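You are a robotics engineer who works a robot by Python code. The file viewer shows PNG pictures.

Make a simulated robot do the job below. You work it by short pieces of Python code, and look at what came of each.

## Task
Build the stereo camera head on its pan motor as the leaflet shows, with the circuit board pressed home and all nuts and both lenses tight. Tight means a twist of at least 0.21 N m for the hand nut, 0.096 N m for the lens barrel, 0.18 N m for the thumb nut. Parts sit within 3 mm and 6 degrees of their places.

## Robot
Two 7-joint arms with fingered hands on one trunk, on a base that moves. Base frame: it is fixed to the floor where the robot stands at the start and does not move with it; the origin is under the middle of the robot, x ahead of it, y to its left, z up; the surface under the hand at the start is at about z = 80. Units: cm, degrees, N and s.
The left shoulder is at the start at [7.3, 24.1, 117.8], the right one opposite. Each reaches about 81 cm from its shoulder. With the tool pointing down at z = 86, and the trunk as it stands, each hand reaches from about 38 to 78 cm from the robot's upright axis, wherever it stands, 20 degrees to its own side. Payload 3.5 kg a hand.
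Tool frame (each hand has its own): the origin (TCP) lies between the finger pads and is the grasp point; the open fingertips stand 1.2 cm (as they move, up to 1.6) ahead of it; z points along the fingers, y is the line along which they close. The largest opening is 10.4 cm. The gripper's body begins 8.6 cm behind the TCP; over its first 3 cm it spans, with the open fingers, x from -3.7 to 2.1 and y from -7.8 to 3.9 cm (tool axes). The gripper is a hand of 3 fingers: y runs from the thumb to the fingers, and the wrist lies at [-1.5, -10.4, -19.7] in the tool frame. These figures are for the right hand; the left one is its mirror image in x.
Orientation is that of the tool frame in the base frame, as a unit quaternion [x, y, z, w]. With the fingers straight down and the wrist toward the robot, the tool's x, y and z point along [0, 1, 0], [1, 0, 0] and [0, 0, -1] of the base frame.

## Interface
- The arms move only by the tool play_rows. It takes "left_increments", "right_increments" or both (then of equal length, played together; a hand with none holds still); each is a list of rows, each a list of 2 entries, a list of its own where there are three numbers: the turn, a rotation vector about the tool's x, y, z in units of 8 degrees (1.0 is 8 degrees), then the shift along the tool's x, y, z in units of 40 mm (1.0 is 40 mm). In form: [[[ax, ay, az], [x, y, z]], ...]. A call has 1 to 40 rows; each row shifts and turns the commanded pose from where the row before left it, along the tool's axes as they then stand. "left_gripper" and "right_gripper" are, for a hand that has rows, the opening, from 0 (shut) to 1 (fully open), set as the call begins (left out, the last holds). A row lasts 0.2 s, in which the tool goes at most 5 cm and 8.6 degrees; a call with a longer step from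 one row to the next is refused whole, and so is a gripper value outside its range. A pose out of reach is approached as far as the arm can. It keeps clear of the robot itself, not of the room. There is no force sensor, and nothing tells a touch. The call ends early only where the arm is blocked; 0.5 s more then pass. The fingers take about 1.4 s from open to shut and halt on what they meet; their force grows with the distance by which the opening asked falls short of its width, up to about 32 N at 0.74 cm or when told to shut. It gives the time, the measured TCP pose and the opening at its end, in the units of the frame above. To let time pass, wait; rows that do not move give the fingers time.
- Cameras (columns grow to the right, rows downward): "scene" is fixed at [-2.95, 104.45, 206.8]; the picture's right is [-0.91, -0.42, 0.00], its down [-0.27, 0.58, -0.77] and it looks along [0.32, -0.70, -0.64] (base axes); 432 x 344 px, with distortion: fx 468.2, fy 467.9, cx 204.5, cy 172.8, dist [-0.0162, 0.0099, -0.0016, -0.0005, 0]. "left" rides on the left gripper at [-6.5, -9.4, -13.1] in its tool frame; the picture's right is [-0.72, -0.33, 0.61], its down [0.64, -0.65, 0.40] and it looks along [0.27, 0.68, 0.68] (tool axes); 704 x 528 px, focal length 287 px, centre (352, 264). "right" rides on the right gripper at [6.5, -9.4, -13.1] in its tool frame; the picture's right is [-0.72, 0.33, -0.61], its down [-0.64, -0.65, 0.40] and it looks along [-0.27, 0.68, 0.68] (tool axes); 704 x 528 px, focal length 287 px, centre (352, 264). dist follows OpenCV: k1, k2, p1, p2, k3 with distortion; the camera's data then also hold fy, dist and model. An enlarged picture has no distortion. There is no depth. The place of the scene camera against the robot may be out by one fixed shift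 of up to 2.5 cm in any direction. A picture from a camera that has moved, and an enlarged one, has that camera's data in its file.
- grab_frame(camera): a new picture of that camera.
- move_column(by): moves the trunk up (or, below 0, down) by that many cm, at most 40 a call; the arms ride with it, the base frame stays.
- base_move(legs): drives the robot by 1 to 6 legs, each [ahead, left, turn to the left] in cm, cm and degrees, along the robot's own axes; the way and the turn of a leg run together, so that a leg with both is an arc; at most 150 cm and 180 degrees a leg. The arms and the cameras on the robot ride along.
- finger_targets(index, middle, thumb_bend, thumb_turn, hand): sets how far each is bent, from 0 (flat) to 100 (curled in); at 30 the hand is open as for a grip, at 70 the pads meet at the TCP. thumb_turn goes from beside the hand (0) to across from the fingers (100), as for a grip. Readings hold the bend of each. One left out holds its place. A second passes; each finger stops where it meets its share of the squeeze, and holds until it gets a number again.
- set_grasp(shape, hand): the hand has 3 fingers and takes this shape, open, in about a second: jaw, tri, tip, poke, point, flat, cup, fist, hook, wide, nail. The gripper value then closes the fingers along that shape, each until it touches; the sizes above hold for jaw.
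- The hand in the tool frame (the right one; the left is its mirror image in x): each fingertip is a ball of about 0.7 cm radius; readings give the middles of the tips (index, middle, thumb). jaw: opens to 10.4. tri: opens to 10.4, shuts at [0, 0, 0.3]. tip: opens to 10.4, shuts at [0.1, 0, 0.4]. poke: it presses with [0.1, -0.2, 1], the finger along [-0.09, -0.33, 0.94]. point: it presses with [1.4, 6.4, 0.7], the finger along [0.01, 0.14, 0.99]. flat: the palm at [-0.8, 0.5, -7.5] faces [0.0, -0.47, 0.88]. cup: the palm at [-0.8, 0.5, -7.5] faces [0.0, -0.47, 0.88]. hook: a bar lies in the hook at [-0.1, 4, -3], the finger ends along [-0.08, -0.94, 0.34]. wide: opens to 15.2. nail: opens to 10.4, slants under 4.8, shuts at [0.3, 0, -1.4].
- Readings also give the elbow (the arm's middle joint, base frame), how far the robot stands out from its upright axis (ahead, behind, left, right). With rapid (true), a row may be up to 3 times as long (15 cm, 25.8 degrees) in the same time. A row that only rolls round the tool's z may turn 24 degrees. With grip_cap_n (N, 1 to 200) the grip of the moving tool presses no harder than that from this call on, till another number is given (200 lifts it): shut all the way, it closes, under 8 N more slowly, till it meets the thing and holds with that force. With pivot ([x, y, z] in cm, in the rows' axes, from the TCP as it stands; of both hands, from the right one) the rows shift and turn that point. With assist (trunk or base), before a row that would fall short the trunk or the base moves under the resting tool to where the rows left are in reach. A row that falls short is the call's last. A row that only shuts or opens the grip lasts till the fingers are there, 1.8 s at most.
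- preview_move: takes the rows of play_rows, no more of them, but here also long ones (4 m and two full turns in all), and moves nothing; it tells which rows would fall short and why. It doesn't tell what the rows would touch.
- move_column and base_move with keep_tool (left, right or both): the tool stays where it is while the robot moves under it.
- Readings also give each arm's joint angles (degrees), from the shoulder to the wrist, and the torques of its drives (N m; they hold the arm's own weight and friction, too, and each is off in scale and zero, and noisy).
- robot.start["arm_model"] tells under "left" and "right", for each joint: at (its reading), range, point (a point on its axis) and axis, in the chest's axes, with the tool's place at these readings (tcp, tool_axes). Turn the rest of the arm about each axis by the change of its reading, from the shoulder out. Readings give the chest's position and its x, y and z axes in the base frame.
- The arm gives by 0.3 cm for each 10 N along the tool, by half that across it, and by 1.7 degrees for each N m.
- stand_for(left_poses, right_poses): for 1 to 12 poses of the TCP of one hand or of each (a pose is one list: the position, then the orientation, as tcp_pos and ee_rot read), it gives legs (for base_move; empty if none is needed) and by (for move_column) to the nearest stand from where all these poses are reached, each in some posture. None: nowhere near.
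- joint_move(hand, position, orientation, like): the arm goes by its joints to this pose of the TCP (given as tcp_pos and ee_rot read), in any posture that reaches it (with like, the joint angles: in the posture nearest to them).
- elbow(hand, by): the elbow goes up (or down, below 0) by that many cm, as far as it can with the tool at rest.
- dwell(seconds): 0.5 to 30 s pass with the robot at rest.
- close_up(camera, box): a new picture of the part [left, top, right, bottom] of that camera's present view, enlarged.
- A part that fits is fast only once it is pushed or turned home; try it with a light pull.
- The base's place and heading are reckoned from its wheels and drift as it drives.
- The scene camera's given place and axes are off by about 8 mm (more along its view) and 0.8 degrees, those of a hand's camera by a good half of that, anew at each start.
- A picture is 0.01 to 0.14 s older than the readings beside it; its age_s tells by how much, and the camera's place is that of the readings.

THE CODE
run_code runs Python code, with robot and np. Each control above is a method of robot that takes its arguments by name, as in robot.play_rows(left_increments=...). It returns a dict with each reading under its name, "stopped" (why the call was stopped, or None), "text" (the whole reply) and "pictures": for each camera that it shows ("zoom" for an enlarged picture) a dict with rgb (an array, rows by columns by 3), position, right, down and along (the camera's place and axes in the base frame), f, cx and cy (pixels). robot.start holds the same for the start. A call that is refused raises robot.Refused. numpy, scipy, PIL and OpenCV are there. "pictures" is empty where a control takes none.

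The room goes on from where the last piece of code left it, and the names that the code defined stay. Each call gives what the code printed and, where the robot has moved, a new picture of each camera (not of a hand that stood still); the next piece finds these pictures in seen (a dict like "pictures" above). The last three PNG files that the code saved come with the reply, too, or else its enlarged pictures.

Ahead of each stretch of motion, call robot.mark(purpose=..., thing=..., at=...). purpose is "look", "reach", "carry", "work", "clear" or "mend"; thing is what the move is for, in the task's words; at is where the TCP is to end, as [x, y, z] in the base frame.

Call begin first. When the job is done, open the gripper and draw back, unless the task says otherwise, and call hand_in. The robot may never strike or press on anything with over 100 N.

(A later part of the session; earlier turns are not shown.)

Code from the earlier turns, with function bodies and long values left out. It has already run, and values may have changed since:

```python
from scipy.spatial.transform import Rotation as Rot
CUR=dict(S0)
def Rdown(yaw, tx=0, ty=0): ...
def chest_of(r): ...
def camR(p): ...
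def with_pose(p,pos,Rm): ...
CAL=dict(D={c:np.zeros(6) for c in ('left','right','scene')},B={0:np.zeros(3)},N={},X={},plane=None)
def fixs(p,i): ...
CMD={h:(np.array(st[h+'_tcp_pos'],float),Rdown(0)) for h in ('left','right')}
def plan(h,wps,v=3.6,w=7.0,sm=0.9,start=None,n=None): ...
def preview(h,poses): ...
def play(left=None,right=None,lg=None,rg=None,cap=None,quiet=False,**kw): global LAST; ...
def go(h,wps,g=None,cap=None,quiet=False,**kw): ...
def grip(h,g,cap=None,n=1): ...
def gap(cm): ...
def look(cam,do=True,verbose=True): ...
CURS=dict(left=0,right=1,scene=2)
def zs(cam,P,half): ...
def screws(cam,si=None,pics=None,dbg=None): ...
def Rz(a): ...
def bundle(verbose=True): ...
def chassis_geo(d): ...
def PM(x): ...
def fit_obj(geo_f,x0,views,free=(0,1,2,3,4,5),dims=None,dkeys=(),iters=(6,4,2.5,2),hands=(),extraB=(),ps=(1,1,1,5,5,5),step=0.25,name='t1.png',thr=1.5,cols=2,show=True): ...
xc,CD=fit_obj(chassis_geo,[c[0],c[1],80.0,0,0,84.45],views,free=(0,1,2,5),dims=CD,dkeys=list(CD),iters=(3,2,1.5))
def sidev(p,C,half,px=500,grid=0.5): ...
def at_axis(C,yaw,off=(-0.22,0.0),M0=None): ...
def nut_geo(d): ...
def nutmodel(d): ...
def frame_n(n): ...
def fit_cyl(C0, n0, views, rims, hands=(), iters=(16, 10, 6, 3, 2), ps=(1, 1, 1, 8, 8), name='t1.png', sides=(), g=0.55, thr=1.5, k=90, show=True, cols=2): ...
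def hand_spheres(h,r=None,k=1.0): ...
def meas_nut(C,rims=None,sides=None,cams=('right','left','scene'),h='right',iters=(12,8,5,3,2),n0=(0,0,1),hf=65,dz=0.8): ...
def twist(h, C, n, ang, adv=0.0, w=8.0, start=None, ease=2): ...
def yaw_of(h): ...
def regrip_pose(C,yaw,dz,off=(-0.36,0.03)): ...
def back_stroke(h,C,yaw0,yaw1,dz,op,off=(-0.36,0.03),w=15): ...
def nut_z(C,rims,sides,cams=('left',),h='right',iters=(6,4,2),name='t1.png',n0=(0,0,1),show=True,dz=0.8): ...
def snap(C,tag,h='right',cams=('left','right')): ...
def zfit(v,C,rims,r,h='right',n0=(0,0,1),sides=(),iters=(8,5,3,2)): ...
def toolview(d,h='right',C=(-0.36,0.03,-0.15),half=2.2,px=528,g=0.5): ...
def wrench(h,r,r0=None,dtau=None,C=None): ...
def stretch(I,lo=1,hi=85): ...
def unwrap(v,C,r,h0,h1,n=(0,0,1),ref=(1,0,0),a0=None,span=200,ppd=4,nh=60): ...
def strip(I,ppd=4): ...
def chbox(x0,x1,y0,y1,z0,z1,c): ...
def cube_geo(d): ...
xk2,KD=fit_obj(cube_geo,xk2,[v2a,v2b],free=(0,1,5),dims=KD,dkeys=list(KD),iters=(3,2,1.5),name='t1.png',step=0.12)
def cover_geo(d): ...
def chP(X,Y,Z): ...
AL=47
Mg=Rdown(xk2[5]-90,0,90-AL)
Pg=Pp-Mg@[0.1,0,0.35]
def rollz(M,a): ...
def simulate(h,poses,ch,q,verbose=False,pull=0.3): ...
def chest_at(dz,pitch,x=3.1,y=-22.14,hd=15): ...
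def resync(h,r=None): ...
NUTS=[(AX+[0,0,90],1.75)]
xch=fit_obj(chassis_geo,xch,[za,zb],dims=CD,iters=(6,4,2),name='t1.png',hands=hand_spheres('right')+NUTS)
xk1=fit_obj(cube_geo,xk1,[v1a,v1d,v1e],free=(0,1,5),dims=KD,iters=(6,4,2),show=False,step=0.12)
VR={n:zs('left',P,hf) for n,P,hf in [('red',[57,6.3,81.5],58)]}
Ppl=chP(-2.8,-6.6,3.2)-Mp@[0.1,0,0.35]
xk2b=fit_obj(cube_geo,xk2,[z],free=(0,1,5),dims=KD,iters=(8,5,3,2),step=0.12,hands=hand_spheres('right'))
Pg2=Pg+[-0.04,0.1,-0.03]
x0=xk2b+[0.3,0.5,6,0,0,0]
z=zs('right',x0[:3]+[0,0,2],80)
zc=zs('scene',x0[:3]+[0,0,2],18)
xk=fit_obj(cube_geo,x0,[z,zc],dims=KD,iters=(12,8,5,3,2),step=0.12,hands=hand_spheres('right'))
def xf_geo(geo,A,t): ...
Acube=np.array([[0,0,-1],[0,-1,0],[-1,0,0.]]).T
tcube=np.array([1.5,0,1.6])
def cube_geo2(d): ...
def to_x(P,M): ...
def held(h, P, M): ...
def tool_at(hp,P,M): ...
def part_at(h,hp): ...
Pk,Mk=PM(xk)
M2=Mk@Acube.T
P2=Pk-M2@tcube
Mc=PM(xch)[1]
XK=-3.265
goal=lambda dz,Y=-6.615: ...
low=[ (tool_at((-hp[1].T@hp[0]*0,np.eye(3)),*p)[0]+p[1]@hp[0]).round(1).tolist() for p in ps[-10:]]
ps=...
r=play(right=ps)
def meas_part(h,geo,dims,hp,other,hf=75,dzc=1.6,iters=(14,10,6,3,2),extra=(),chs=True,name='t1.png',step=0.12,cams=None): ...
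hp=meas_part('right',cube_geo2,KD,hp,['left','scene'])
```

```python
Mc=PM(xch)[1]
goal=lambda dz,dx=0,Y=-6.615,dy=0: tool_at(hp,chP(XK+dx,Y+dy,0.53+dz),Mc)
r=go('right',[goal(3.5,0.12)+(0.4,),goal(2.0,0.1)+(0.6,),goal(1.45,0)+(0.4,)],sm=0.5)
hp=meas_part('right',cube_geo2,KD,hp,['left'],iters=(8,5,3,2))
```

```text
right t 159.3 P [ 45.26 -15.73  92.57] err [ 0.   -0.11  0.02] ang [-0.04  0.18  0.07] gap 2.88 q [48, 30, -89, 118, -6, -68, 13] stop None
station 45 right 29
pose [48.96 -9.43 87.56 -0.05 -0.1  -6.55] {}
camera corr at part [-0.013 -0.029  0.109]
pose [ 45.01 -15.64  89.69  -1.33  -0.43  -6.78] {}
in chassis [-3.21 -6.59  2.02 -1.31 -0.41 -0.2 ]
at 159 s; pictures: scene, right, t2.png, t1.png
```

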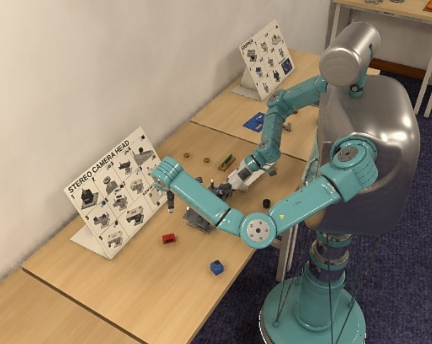

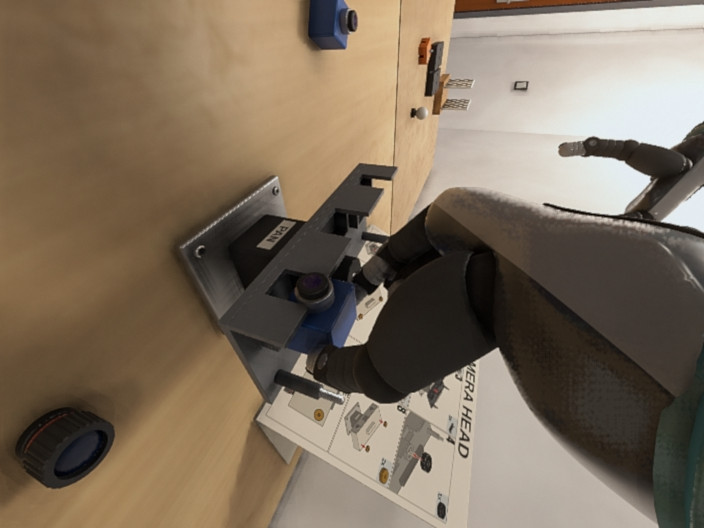

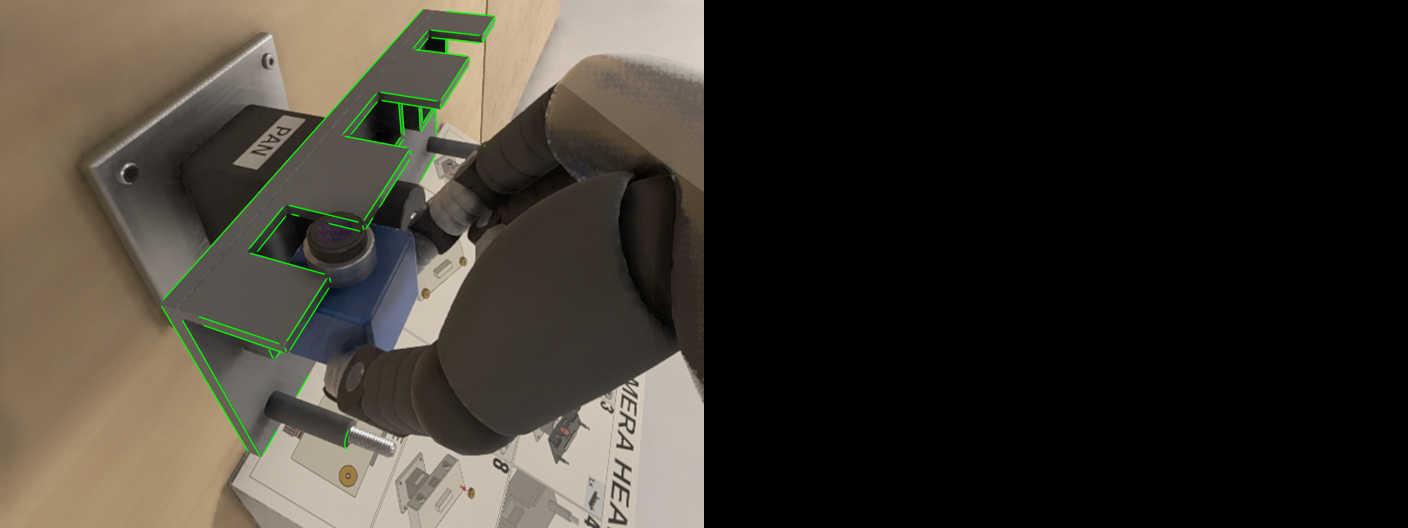

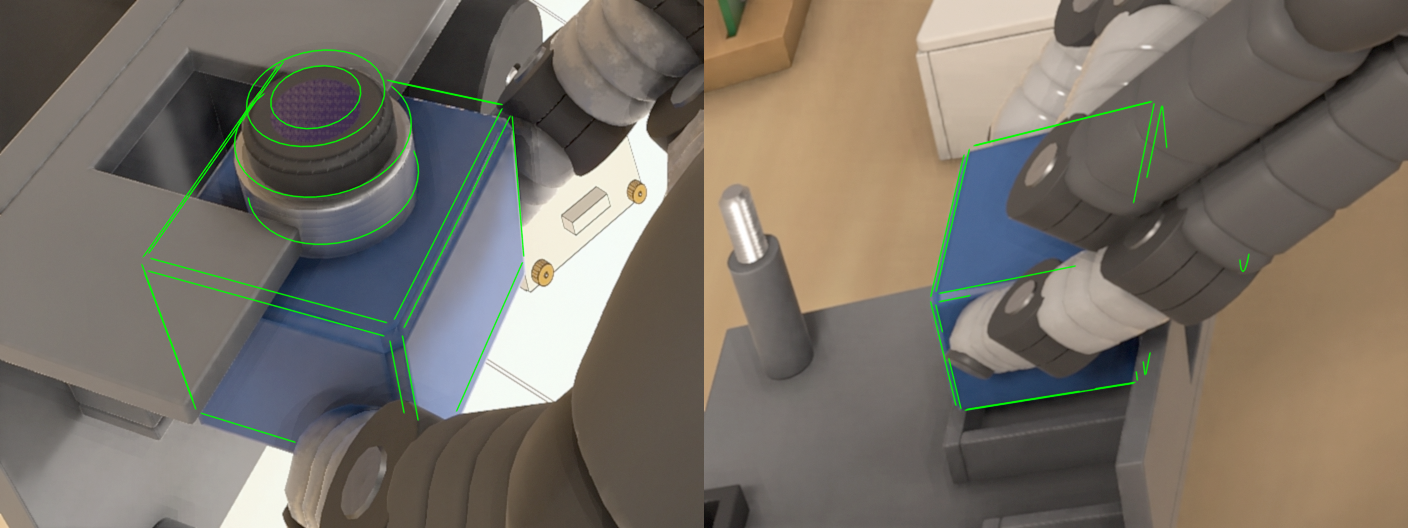

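```python
def meas_part(h,geo,dims,hp,other,hf=75,dzc=1.6,iters=(14,10,6,3,2),extra=(),chs=True,name='t1.png',step=0.12,occ=(),relook=True,ps=(1,1,1,10,10,10),use_own=True):
    if relook: look(h,do=False); screws(h); bundle(False)
    P,M=part_at(h,hp); x0=to_x(P,M); C=P+M[:,2]*dzc; hs=hand_spheres(h)
    Pb,Mb=PM(xch); t=Mb.T@(P-Pb)
    oc=[tuple(np.array(b)-np.repeat(t,2)) for b in list(chassis_geo(CD)[2])+[(-1.3,1.3,-1.3,1.3,1.4,3.15)]+list(occ)]
    if chs:
        zc=zs(h,chP(-1,(C-Pb)@Mb[:,1]*0.6,2),190)
        S_,C_,B_=geo(dims); pb=[tuple(np.array(b)+np.repeat(t,2)) for b in B_]
        xx=fit_obj(chassis_geo,xch,[zc],dims=CD,iters=(5,3,2),name='t2.png',hands=hs+NUTS+list(extra),extraB=pb+list(occ),show=False)
        Pa,Ma=PM(xx); Rr=Mb@Ma.T; print('camera corr at part',(Pb+Rr@(C-Pa)-C).round(3))
        adj=lambda v: with_pose(v,Pb+Rr@(v['position']-Pa),Rr@camR(v))
    else: adj=lambda v:v
    vs=([adj(zs(h,C,hf))] if use_own else [])+[zs(c,C,18 if c=='scene' else max(58,hf-25)) for c in other]
    x=fit_obj(geo,x0,vs,dims=dims,iters=iters,step=step,hands=hs,name=name,ps=ps,extraB=oc)
    P,M=PM(x); print('in chassis',to_x(Mb.T@(P-Pb),Mb.T@M).round(2))
    return held(h,P,M)
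hp=meas_part('right',cube_geo2,KD,hp,['left'],iters=(20,16,12,8,5,3,2),relook=False)
```

```text
pose [48.97 -9.42 87.56 -0.04 -0.11 -6.54] {}
camera corr at part [-0.016 -0.029  0.111]
pose [ 45.03 -15.78  89.76  -1.44  -0.24  -6.55] {}
in chassis [-3.16 -6.74  2.1  -1.42 -0.22  0.03]
at 159 s; pictures: t1.png
```

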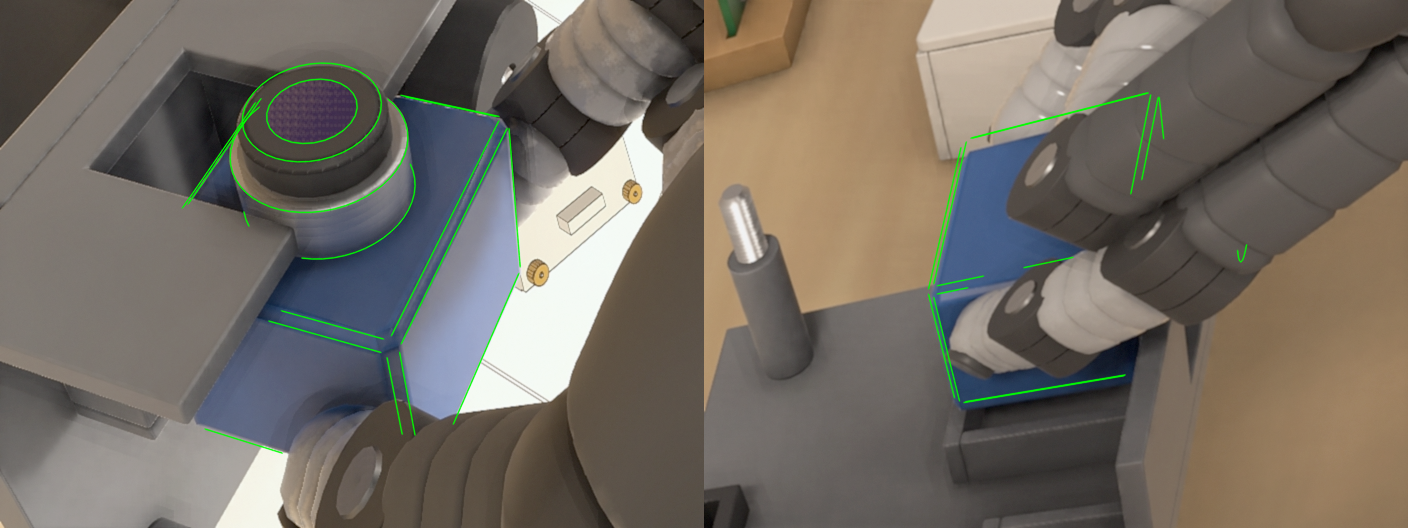

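```python
def reg_chassis(cam,C,hands,boxes,hf=None,show=False):
    Pb,Mb=PM(xch)
    if cam!='scene': look(cam,do=False); 
    base=fixs(CUR[cam],CURS[cam]); dist=np.linalg.norm(base['position']-C); hf=hf or min(230,max(58,287*11/dist)) if cam!='scene' else 30
    zc=zs(cam,chP(-1,(C-Pb)@Mb[:,1]*0.5,2),hf)
    xx=fit_obj(chassis_geo,xch,[zc],dims=CD,iters=(8,5,3,2),name='t3.png',hands=hands,extraB=boxes,show=show,ps=(.3,.3,.3,.3,.3,.3))
    Pa,Ma=PM(xx); Rr=Mb@Ma.T; print(cam,'corr at part',(Pb+Rr@(C-Pa)-C).round(3))
    return lambda v: with_pose(v,Pb+Rr@(v['position']-Pa),Rr@camR(v))
def meas_part(h,geo,dims,hp,cams,hf=75,dzc=1.6,iters=(16,12,8,5,3,2),name='t1.png',step=0.12,occ=(),ps=(1,1,1,10,10,10),each=True):
    P,M=part_at(h,hp); x0=to_x(P,M); C=P+M[:,2]*dzc; hs=hand_spheres(h,k=1.1)
    Pb,Mb=PM(xch); t=Mb.T@(P-Pb)
    oc=[tuple(np.array(b)-np.repeat(t,2)) for b in list(chassis_geo(CD)[2])+[(-1.3,1.3,-1.3,1.3,1.4,3.15)]+list(occ)]
    pb=[tuple(np.array(b)+np.repeat(t,2)) for b in geo(dims)[2]]+list(occ); vs=[]
    for c in cams:
        adj=reg_chassis(c,C,hs+NUTS,pb); vs.append(adj(zs(c,C,hf if c==h else 18 if c=='scene' else max(58,hf-25))))
    if each and len(vs)>1:
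        x=fit_obj(geo,x0,vs[:1],dims=dims,iters=iters,step=step,hands=hs,ps=ps,extraB=oc,show=False); P,M=PM(x); print('own view, in chassis',to_x(Mb.T@(P-Pb),Mb.T@M).round(2)); x0=x
    x=fit_obj(geo,x0,vs,dims=dims,iters=iters[2:] if each and len(vs)>1 else iters,step=step,hands=hs,name=name,ps=ps,extraB=oc)
    P,M=PM(x); print('in chassis',to_x(Mb.T@(P-Pb),Mb.T@M).round(2))
    return held(h,P,M)
hp=meas_part('right',cube_geo2,KD,hp,['right','left'])
```

```text
station 46 right 29
pose [48.98 -9.35 87.49 -0.03 -0.12 -6.52] {}
right corr at part [-0.03  -0.099  0.182]
station 47 left 56
pose [48.83 -9.47 87.54  0.   -0.03 -6.54] {}
left corr at part [0.118 0.022 0.134]
pose [ 44.95 -15.85  89.8   -1.53  -0.04  -7.03] {}
own view, in chassis [-3.24 -6.81  2.13 -1.51 -0.02 -0.44]
pose [ 45.04 -15.8   89.77  -1.63  -0.36  -6.82] {}
in chassis [-3.15 -6.75  2.1  -1.6  -0.34 -0.23]
at 159 s; pictures: t1.png
```

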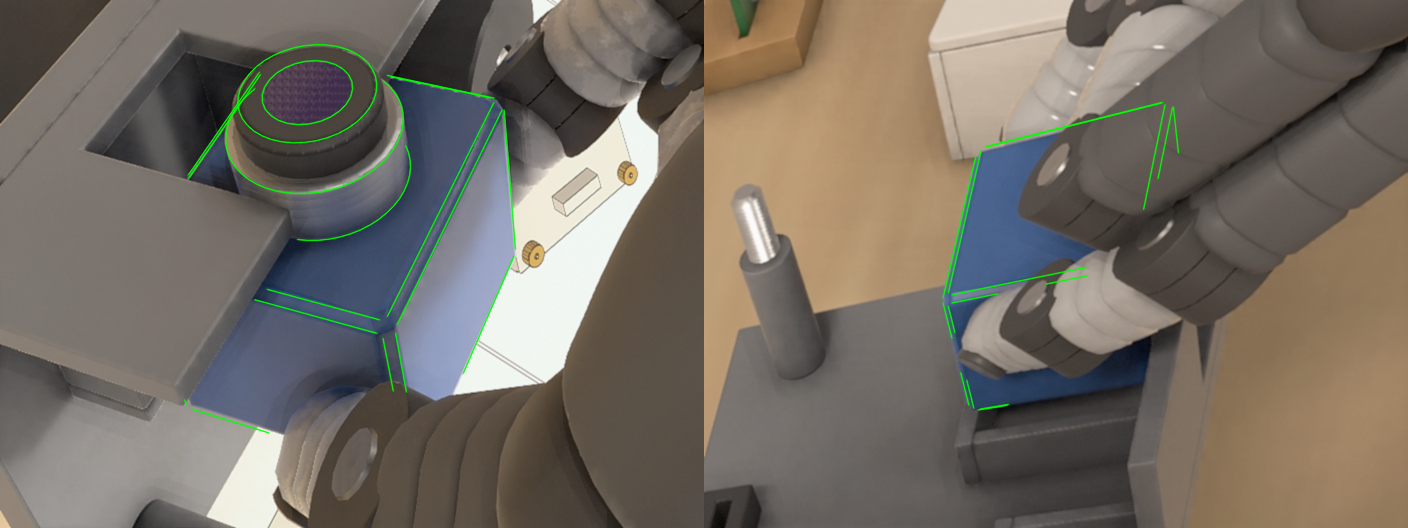

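```python
r=go('right',[goal(1.45,-0.01)+(0.2,2),goal(0.75,-0.01)+(0.25,)],sm=0.4); print(r['right_fingertips'])
hp=meas_part('right',cube_geo2,KD,hp,['right','left'],each=False)
```

```text
right t 160.6 P [ 45.23 -15.5   91.85] err [0.07 0.05 0.11] ang [-0.18 -0.3   0.09] gap 2.83 q [47, 31, -89, 117, -9, -65, 14] stop None
[[0.05, 2.14, 0.43], [-0.87, -0.19, -5.92], [-0.02, -2.32, 0.4]]
station 48 right 28
pose [49.02 -9.43 87.5  -0.04 -0.14 -6.49] {}
right corr at part [-0.07  -0.017  0.169]
station 49 left 56
pose [48.82 -9.47 87.55 -0.   -0.02 -6.38] {}
left corr at part [0.103 0.03  0.121]
pose [ 44.91 -15.69  88.99  -1.62   1.04  -5.03] {}
in chassis [-3.3  -6.66  1.33 -1.59  1.06  1.56]
at 161 s; pictures: scene, right, t1.png
```

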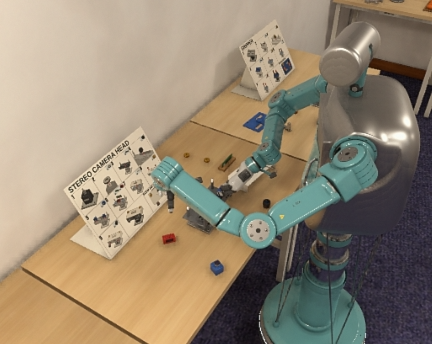

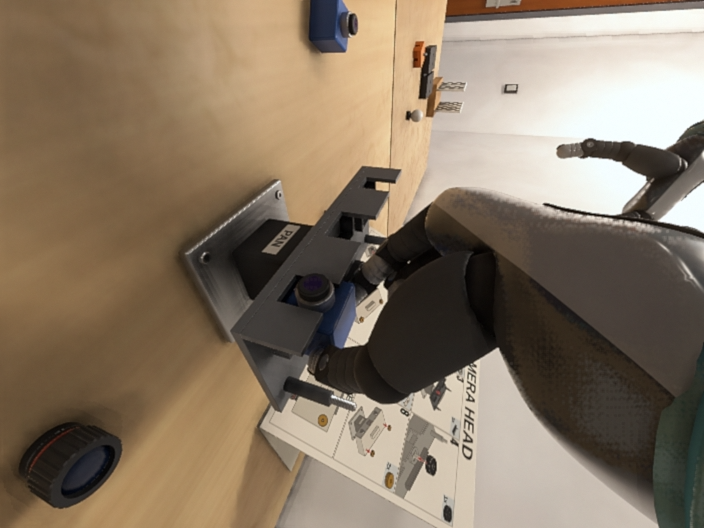

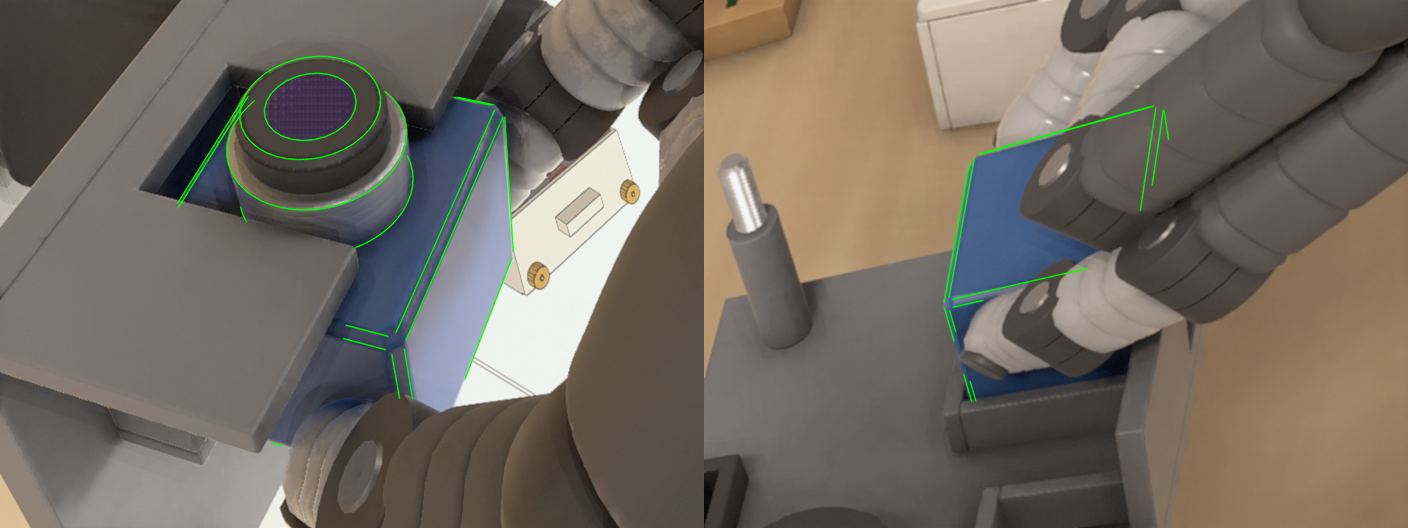

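```python
P,M=CMD['right']
r=go('right',[(P+[0,0,-0.8],M,0.25)],sm=0.4); print(r['right_fingertips'])
hp=meas_part('right',cube_geo2,KD,hp,['right','left'],each=False)
```

```text
right t 161.7 P [ 45.12 -15.48  91.04] err [-0.04  0.07  0.1 ] ang [-0.08 -0.3   0.14] gap 2.92 q [46, 31, -89, 116, -10, -64, 15] stop None
[[0.12, 2.09, 0.41], [-0.87, -0.19, -5.92], [0.11, -2.37, 0.32]]
station 50 right 30
pose [49.   -9.39 87.55 -0.07 -0.22 -6.46] {}
right corr at part [-0.055 -0.063  0.127]
station 51 left 56
pose [48.82 -9.48 87.54  0.01 -0.02 -6.4 ] {}
left corr at part [0.106 0.038 0.126]
pose [ 44.93 -15.65  88.21   0.76   0.75  -5.31] {}
in chassis [-3.28 -6.61  0.55  0.79  0.77  1.27]
at 162 s; pictures: scene, right, t1.png
```

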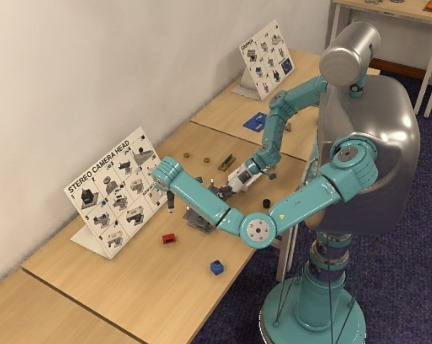

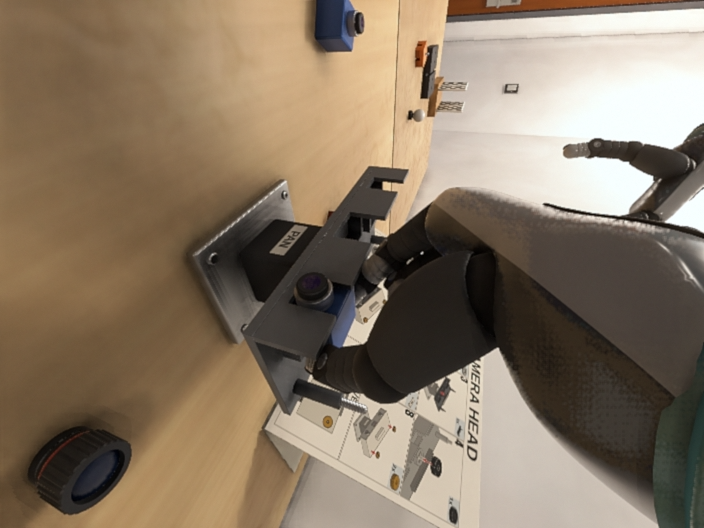

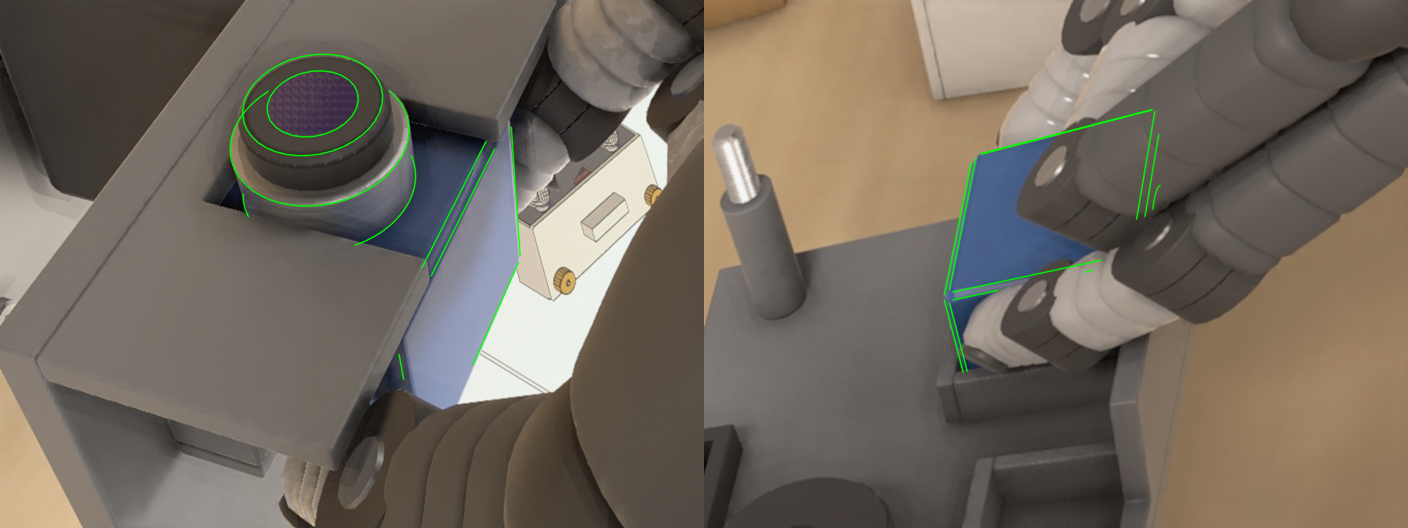

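```python
robot.mark(purpose='clear',thing='camera module',at=[45,-23,101])
P,M=CMD['right']
play(right=[(P+[0,0,0.05],M)]*2,rg=gap(4.9),quiet=True)
ps=plan('right',[(P+[0,0,1.5],M,1.0),(P+[0,-0.5,6],M,2.5),([46,-23,101],M)])
print(preview('right',ps)); r=play(right=ps)
Pk1,Mk1=PM(xk1); Mg1=Rdown(xk1[5]-90,0,-(90-AL)); Pp1=Pk1+Mk1@[1.0,0,1.0]; Pg1=Pp1-Mg1@[-0.04,-0.08,0.35]
robot.mark(purpose='reach',thing='camera module',at=Pg1.tolist())
r=robot.set_grasp(shape='tip',hand='left'); LAST=r; print(r['left_fingertips'])
ps=plan('left',[(Pg1+[2,1,11],Mg1),(Pg1+[0,0,6.5],Mg1,2.5)],w=7.8)
Mp1=Rdown(xch[5]-90,0,AL); Ppl1=chP(-2.8,6.6,3.2)-Mp1@[0,0,0.35]
ps2=plan('left',[(Pg1,Mg1),(Pg1+[0,0,6],Mg1),(Ppl1+[-2,3,7.5],Mp1),(Ppl1+[0,0,6],Mp1),(Ppl1,Mp1)],start=ps[-1])
print(len(ps),preview('left',ps+ps2)); print(simulate('left',ps+ps2,chest_of(LAST),np.array(LAST['left_joint angles']),True))
```

```text
every row is in reach
right fingertips at the last pose, as now bent (base frame): [[46.6, -19.7, 100.7], [43.3, -23.1, 105.0], [45.9, -26.3, 100.9]]
right t 165.8 P [ 46.01 -23.02 101.11] err [ 0.01 -0.02  0.11] ang [-0.12 -0.3   0.24] gap 4.94 q [54, 49, -84, 138, 5, -68, 10] stop None
[[0.01, 5.82, 0.18], [0.86, -0.29, -4.6], [-0.02, -5.88, 0.11]]
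10 every row is in reach
left fingertips at the last pose, as now bent (base frame): [[46.3, -8.3, 91.1], [44.0, -1.9, 95.1], [47.5, 3.3, 91.2]]
0 [ 51.  13. 107.] [ 61.  34. -36.  76.  77. -84. -35.] 0.0 elbow [ 19.  23. 118.] wrist [ 46.  22. 127.]
4 [43. 13. 97.] [ 45.  40. -34.  71.  95. -82. -33.] 0.0 elbow [ 13.  24. 113.] wrist [ 41.  28. 114.]
8 [37. 12. 88.] [ 34.  38. -32.  61. 103. -80. -41.] 0.0 elbow [ 10.  23. 110.] wrist [ 36.  30. 102.]
12 [36. 12. 84.] [ 35.  33. -33.  48. 101. -80. -51.] 0.0 elbow [ 12.  21. 109.] wrist [36. 30. 97.]
16 [38. 10. 89.] [ 31.  40. -32.  72.  99. -75. -48.] 0.0 elbow [  9.  23. 109.] wrist [ 36.  27. 104.]
20 [40.  7. 92.] [ 28.  42. -32.  90.  92. -67. -58.] 0.0 elbow [  8.  23. 109.] wrist [ 35.  22. 109.]
24 [42.  4. 95.] [ 27.  42. -33. 103.  84. -60. -71.] 0.0 elbow [  7.  24. 109.] wrist [ 34.  17. 112.]
28 [44.  1. 98.] [ 27.  42. -36. 110.  76. -53. -87.] 0.0 elbow [  7.  23. 109.] wrist [ 33.  13. 113.]
32 [47. -3. 92.] [ 27.  34. -42. 101.  72. -45. -99.] 0.0 elbow [  9.  20. 107.] wrist [ 35.   9. 107.]
(np.float64(0.0), array([ 92.,  56., 104.,  34.,  61.,  31.,  71.]), array([  26.27 ,   33.421,  -43.061,   98.809,   72.615,  -44.163,
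       -101.437]))
at 167 s; pictures: scene, right, left
```

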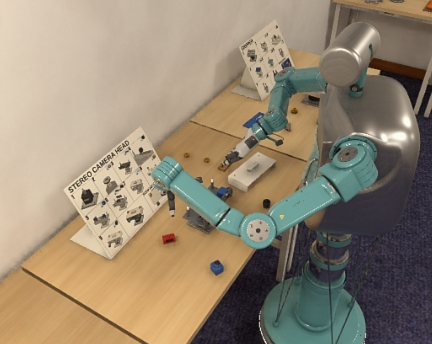

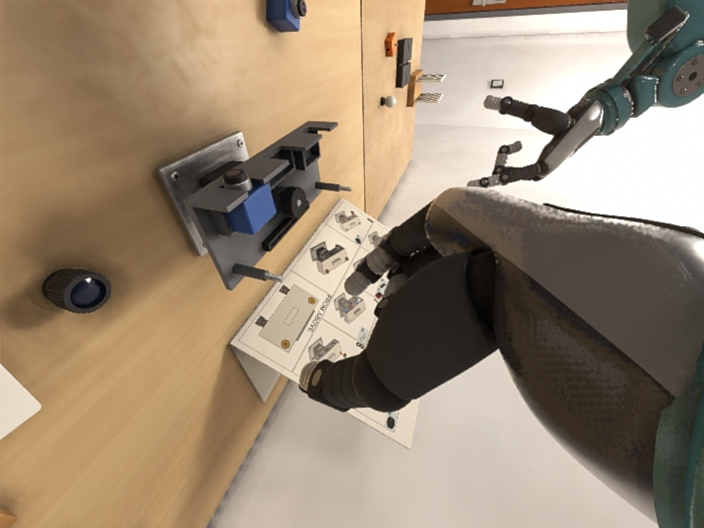

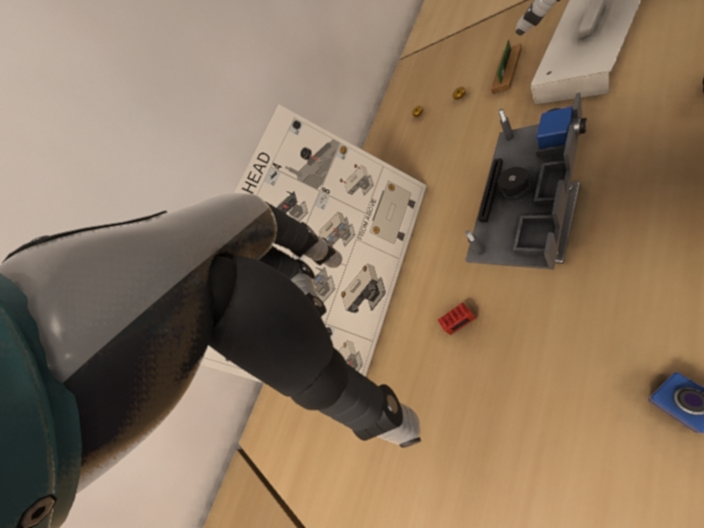

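```python
look('left',do=False); look('right',do=False); screws('left'); screws('right'); bundle(False)
CUBE=[(-4.77,-1.77,-8.4,-4.8,0.53,3.73),(-6.1,-4.8,-7.5,-5.7,1.2,3.05)]
za=zs('left',xch[:3]+[0,0,1],100); zb=zs('right',xch[:3]+[0,0,1],130)
xch=fit_obj(chassis_geo,xch,[za,zb],dims=CD,iters=(6,4,2),show=False,hands=hand_spheres('right')+NUTS,extraB=CUBE)
VL=dict(lens1=(zs('right',[45.3,-25,82],58),CURS['right']),lens2=(zs('scene',[30,-25,82],18),2),lens1s=(zs('scene',[45.3,-25,82],18),2))
r=play(left=ps,lg=gap(5.6)); print(r['left_fingertips'])
look('left',do=False); screws('left'); bundle(False)
z=zs('left',xk1[:3]+[0,0,2],70)
xk1b=fit_obj(cube_geo,xk1,[z],free=(0,1,5),dims=KD,iters=(8,5,3,2),step=0.12,hands=hand_spheres('left')); print(xk1)
```

```text
station 52 left 59
station 53 right 52
pose [48.93 -9.41 87.58  0.02  0.03 -6.36] {}
left t 178.9 P [36.57 12.01 87.82] err [ 0.08 -0.05  0.04] ang [ 0.13 -0.13  0.05] gap 5.55 q [31, 35, -25, 61, 96, -83, -41] stop None
[[-0.01, 3.47, 0.38], [0.9, -0.4, -4.7], [0.04, -3.56, 0.33]]
station 54 left 86
pose [35.71 11.16 80.05  0.    0.   56.78] {}
[35.73  11.042 80.05   0.     0.    56.78 ]
at 179 s; pictures: scene, left, t1.png
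```

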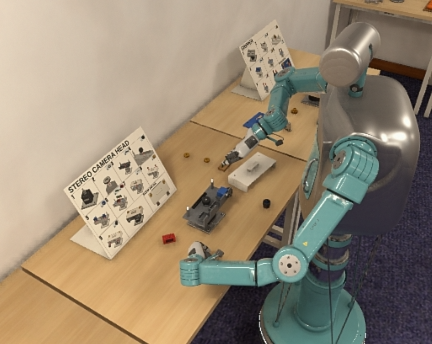

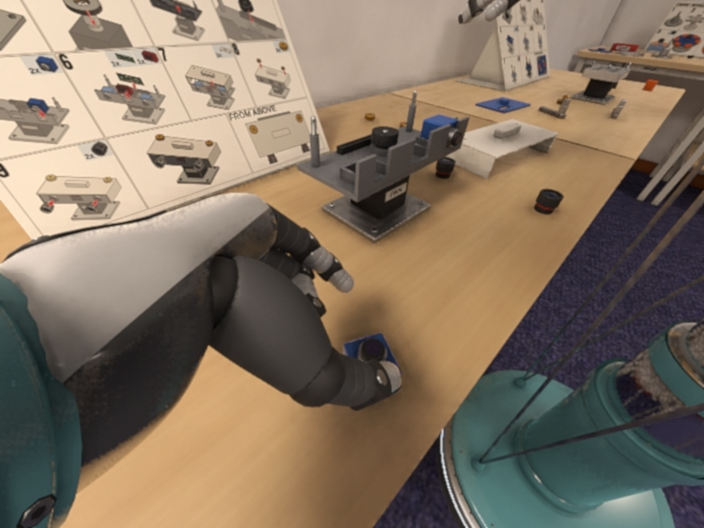

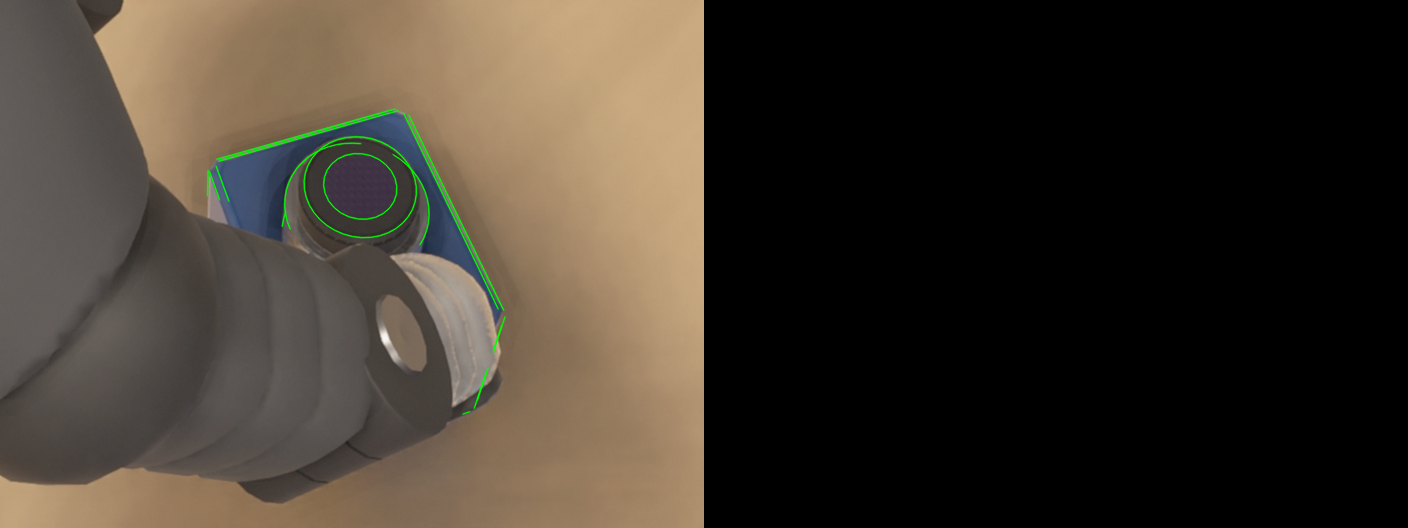

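```python
VL['lens2b']=(zs('left',[30,-25,82],58),CURS['left']); VL['lens1b']=(zs('left',[45.3,-25,82],58),CURS['left'])
Pk1,Mk1=PM(xk1b); Pg1=Pk1+Mk1@[1.0,0,1.0]-Mg1@[-0.02,-0.1,0.35]+[-0.06,0.03,-0.04]
r=go('left',[(Pg1+[0,0,1.2],Mg1,2.0),(Pg1,Mg1,0.7)],sm=0.6)
r=grip('left',0,cap=16)
Mk=Mk1@Rz(180); M2=Mk@Acube.T; P2=Pk1-M2@tcube; hp=held('left',P2,M2)
Mc=PM(xch)[1]
goal=lambda dz,dx=0,dy=0: tool_at(hp,chP(XK+dx,6.615+dy,0.53+dz),Mc)
print(goal(0)[0],goal(0)[1][:,2])
robot.mark(purpose='carry',thing='camera module',at=goal(0)[0].tolist())
ps=plan('left',[(Pg1+[0,0,1.5],Mg1,0.9),(Pg1+[0,0,7],Mg1,2.8),(goal(7.0)[0]+[-2,2,0],goal(0)[1]),(goal(6)[0],goal(0)[1],2),goal(3.9)+(1.4,)],w=7.8)
print(preview('left',ps)); print([(p[0]+p[1]@hp[0]).round(1).tolist() for p in ps[-12:]])
```

```text
left t 180.3 P [36.57 12.11 81.4 ] err [ 0.15 -0.07  0.15] ang [ 0.15 -0.07  0.2 ] gap 5.54 q [36, 28, -26, 38, 94, -82, -57] stop None
left t 182.2 P [36.57 12.11 81.4 ] err [ 0.15 -0.07  0.15] ang [ 0.32 -0.02 -0.02] gap 2.9 q [36, 28, -26, 38, 94, -82, -57] stop None
  tips [[-0.04, 1.99, 0.37], [0.87, -0.36, -5.29], [-0.07, -2.51, 0.35]] bend [59.0, 97.0, 57.0, 100.0]
[46.717 -2.544 90.962] [ 0.727 -0.081 -0.682]
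every row is in reach
left fingertips at the last pose, as now bent (base frame): [[46.8, -4.6, 94.6], [43.6, -1.8, 99.3], [47.3, -0.1, 94.8]]
[[38.8, 4.4, 91.4], [39.6, 3.7, 91.9], [40.3, 3.0, 92.4], [41.1, 2.3, 92.9], [42.0, 1.6, 93.4], [42.8, 0.8, 94.0], [43.7, 0.1, 94.5], [44.8, -0.8, 94.6], [45.7, -1.8, 94.1], [46.3, -2.3, 93.2], [46.4, -2.5, 92.4], [46.4, -2.5, 92.0]]
at 182 s; pictures: scene, left, 709_zoom.png, 710_zoom.png
```

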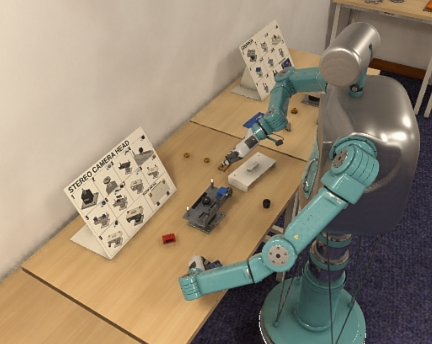

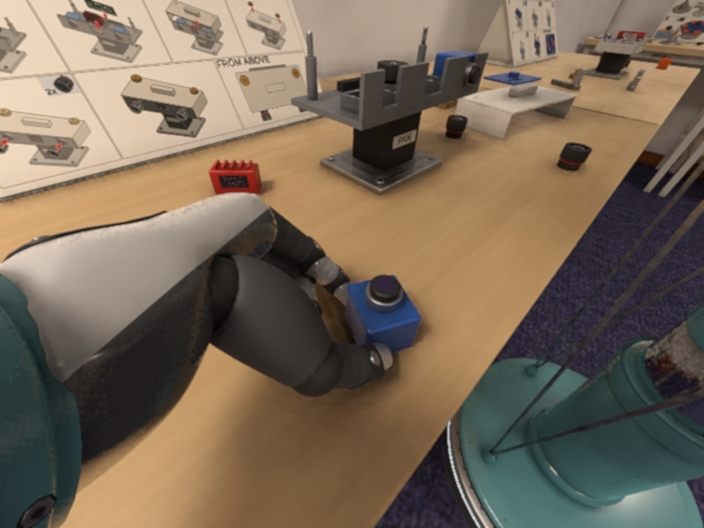

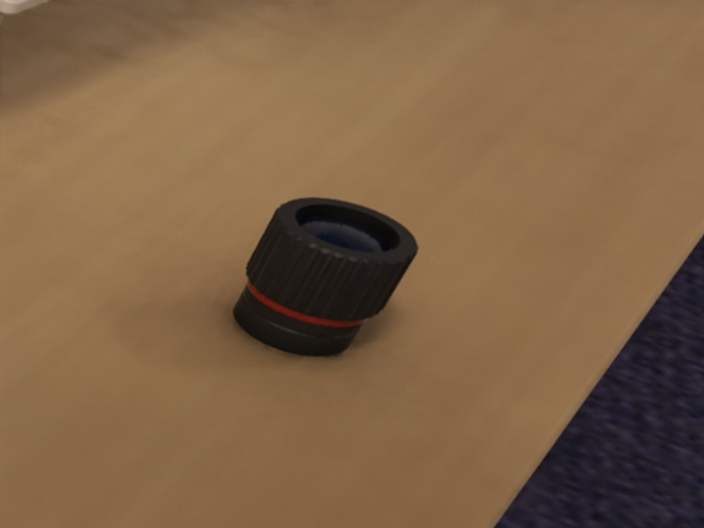

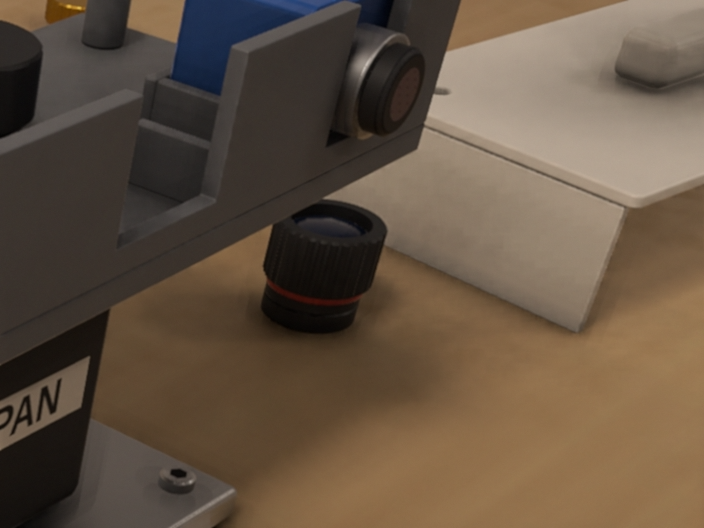

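```python
look('left',do=False); VR['red3']=(zs('left',[57,6.3,81.5],58),CURS['left'])
r=play(left=ps); print(r['left_fingertips'])
hp=meas_part('left',cube_geo2,KD,hp,['left','right'],occ=CUBE,iters=(22,16,12,8,5,3,2))
```

```text
station 55 left 51
left t 187.2 P [46.81 -2.55 94.96] err [ 0.09 -0.    0.1 ] ang [ 0.24 -0.16 -0.02] gap 2.96 q [25, 31, -36, 105, 68, -53, -96] stop None
[[-0.04, 1.99, 0.37], [0.86, -0.31, -5.79], [-0.26, -2.51, 0.32]]
station 56 left 38
pose [49.1  -9.66 87.62 -0.04 -0.18 -6.35] {}
left corr at part [-0.144  0.24  -0.018]
station 57 right 52
pose [49.   -9.4  87.57  0.02 -0.09 -6.36] {}
right corr at part [-0.053 -0.017  0.019]
pose [46.71 -2.48 91.93  0.33 -0.54 -6.03] {}
own view, in chassis [-2.98  6.65  4.34  0.31 -0.57  0.33]
pose [46.61 -2.41 91.97  0.47 -0.58 -6.55] {}
in chassis [-3.09  6.7   4.38  0.44 -0.61 -0.19]
at 187 s; pictures: scene, left, t1.png
```

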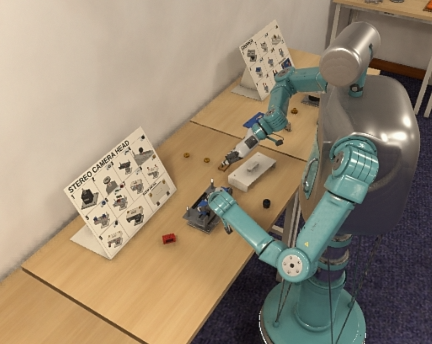

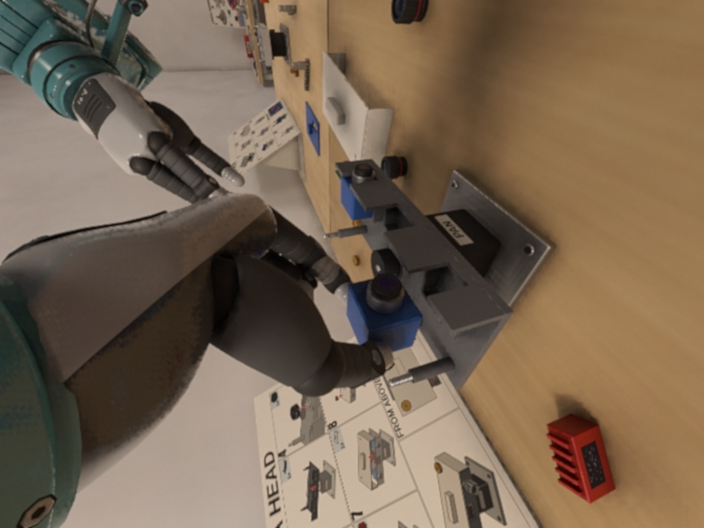

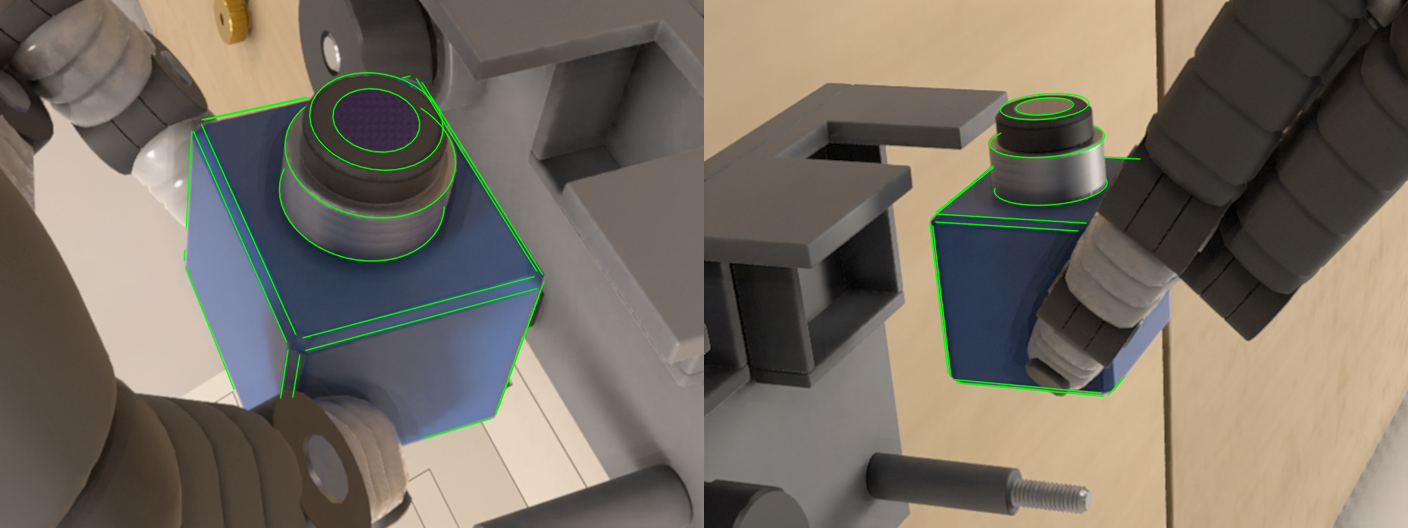

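```python
print(screws('left'),screws('right')); bundle(False); print(CAL['N'][56],CAL['N'][57],CAL['D'])
P,M=part_at('left',hp); C=P+[0,0,1.6]; hs=hand_spheres('left',k=1.1)
za=zs('left',chP(-2,2,2),190); zb=zs('right',chP(-1,2,2),110)
Pb,Mb=PM(xch); t=Mb.T@(P-Pb); pb=[tuple(np.array(b)+np.repeat(t,2)) for b in cube_geo2(KD)[2]]+CUBE
for v in ([za],[zb]): fit_obj(chassis_geo,xch,v,dims=CD,iters=(6,4,2),show=False,hands=hs+NUTS,extraB=pb)
xx=fit_obj(chassis_geo,xch,[za,zb],dims=CD,iters=(6,4,2),hands=hs+NUTS,extraB=pb,name='t2.png')
vs=[zs('left',C,75),zs('right',C,58)]
x=fit_obj(cube_geo2,to_x(P,M),vs,dims=KD,iters=(16,12,8,5,3,2),step=0.12,hands=hs)
P,M=PM(x); Pb,Mb=PM(xx); print('in chassis',to_x(Mb.T@(P-Pb),Mb.T@M).round(2))
```

```text
2 1
[ 0.092  0.01  -0.125 -0.026  0.033  0.037] [-0.032 -0.012  0.015  0.005 -0.018  0.075] {'left': array([-0.009, -0.069,  0.027, -0.279, -0.2  ,  0.042]), 'right': array([ 0.291,  0.001,  0.682,  0.016, -0.07 ,  0.111]), 'scene': array([ 0.308, -0.691, -0.246,  0.171, -0.083,  0.607])}
pose [48.98 -9.49 87.56 -0.03 -0.19 -6.33] {}
pose [48.96 -9.39 87.56  0.03 -0.04 -6.36] {}
pose [48.93 -9.45 87.6  -0.04 -0.04 -6.4 ] {}
pose [46.61 -2.46 91.96  0.1  -0.96 -6.56] {}
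in chassis [-3.08  6.68  4.37  0.14 -0.92 -0.17]
at 187 s; pictures: t2.png, t1.png
```

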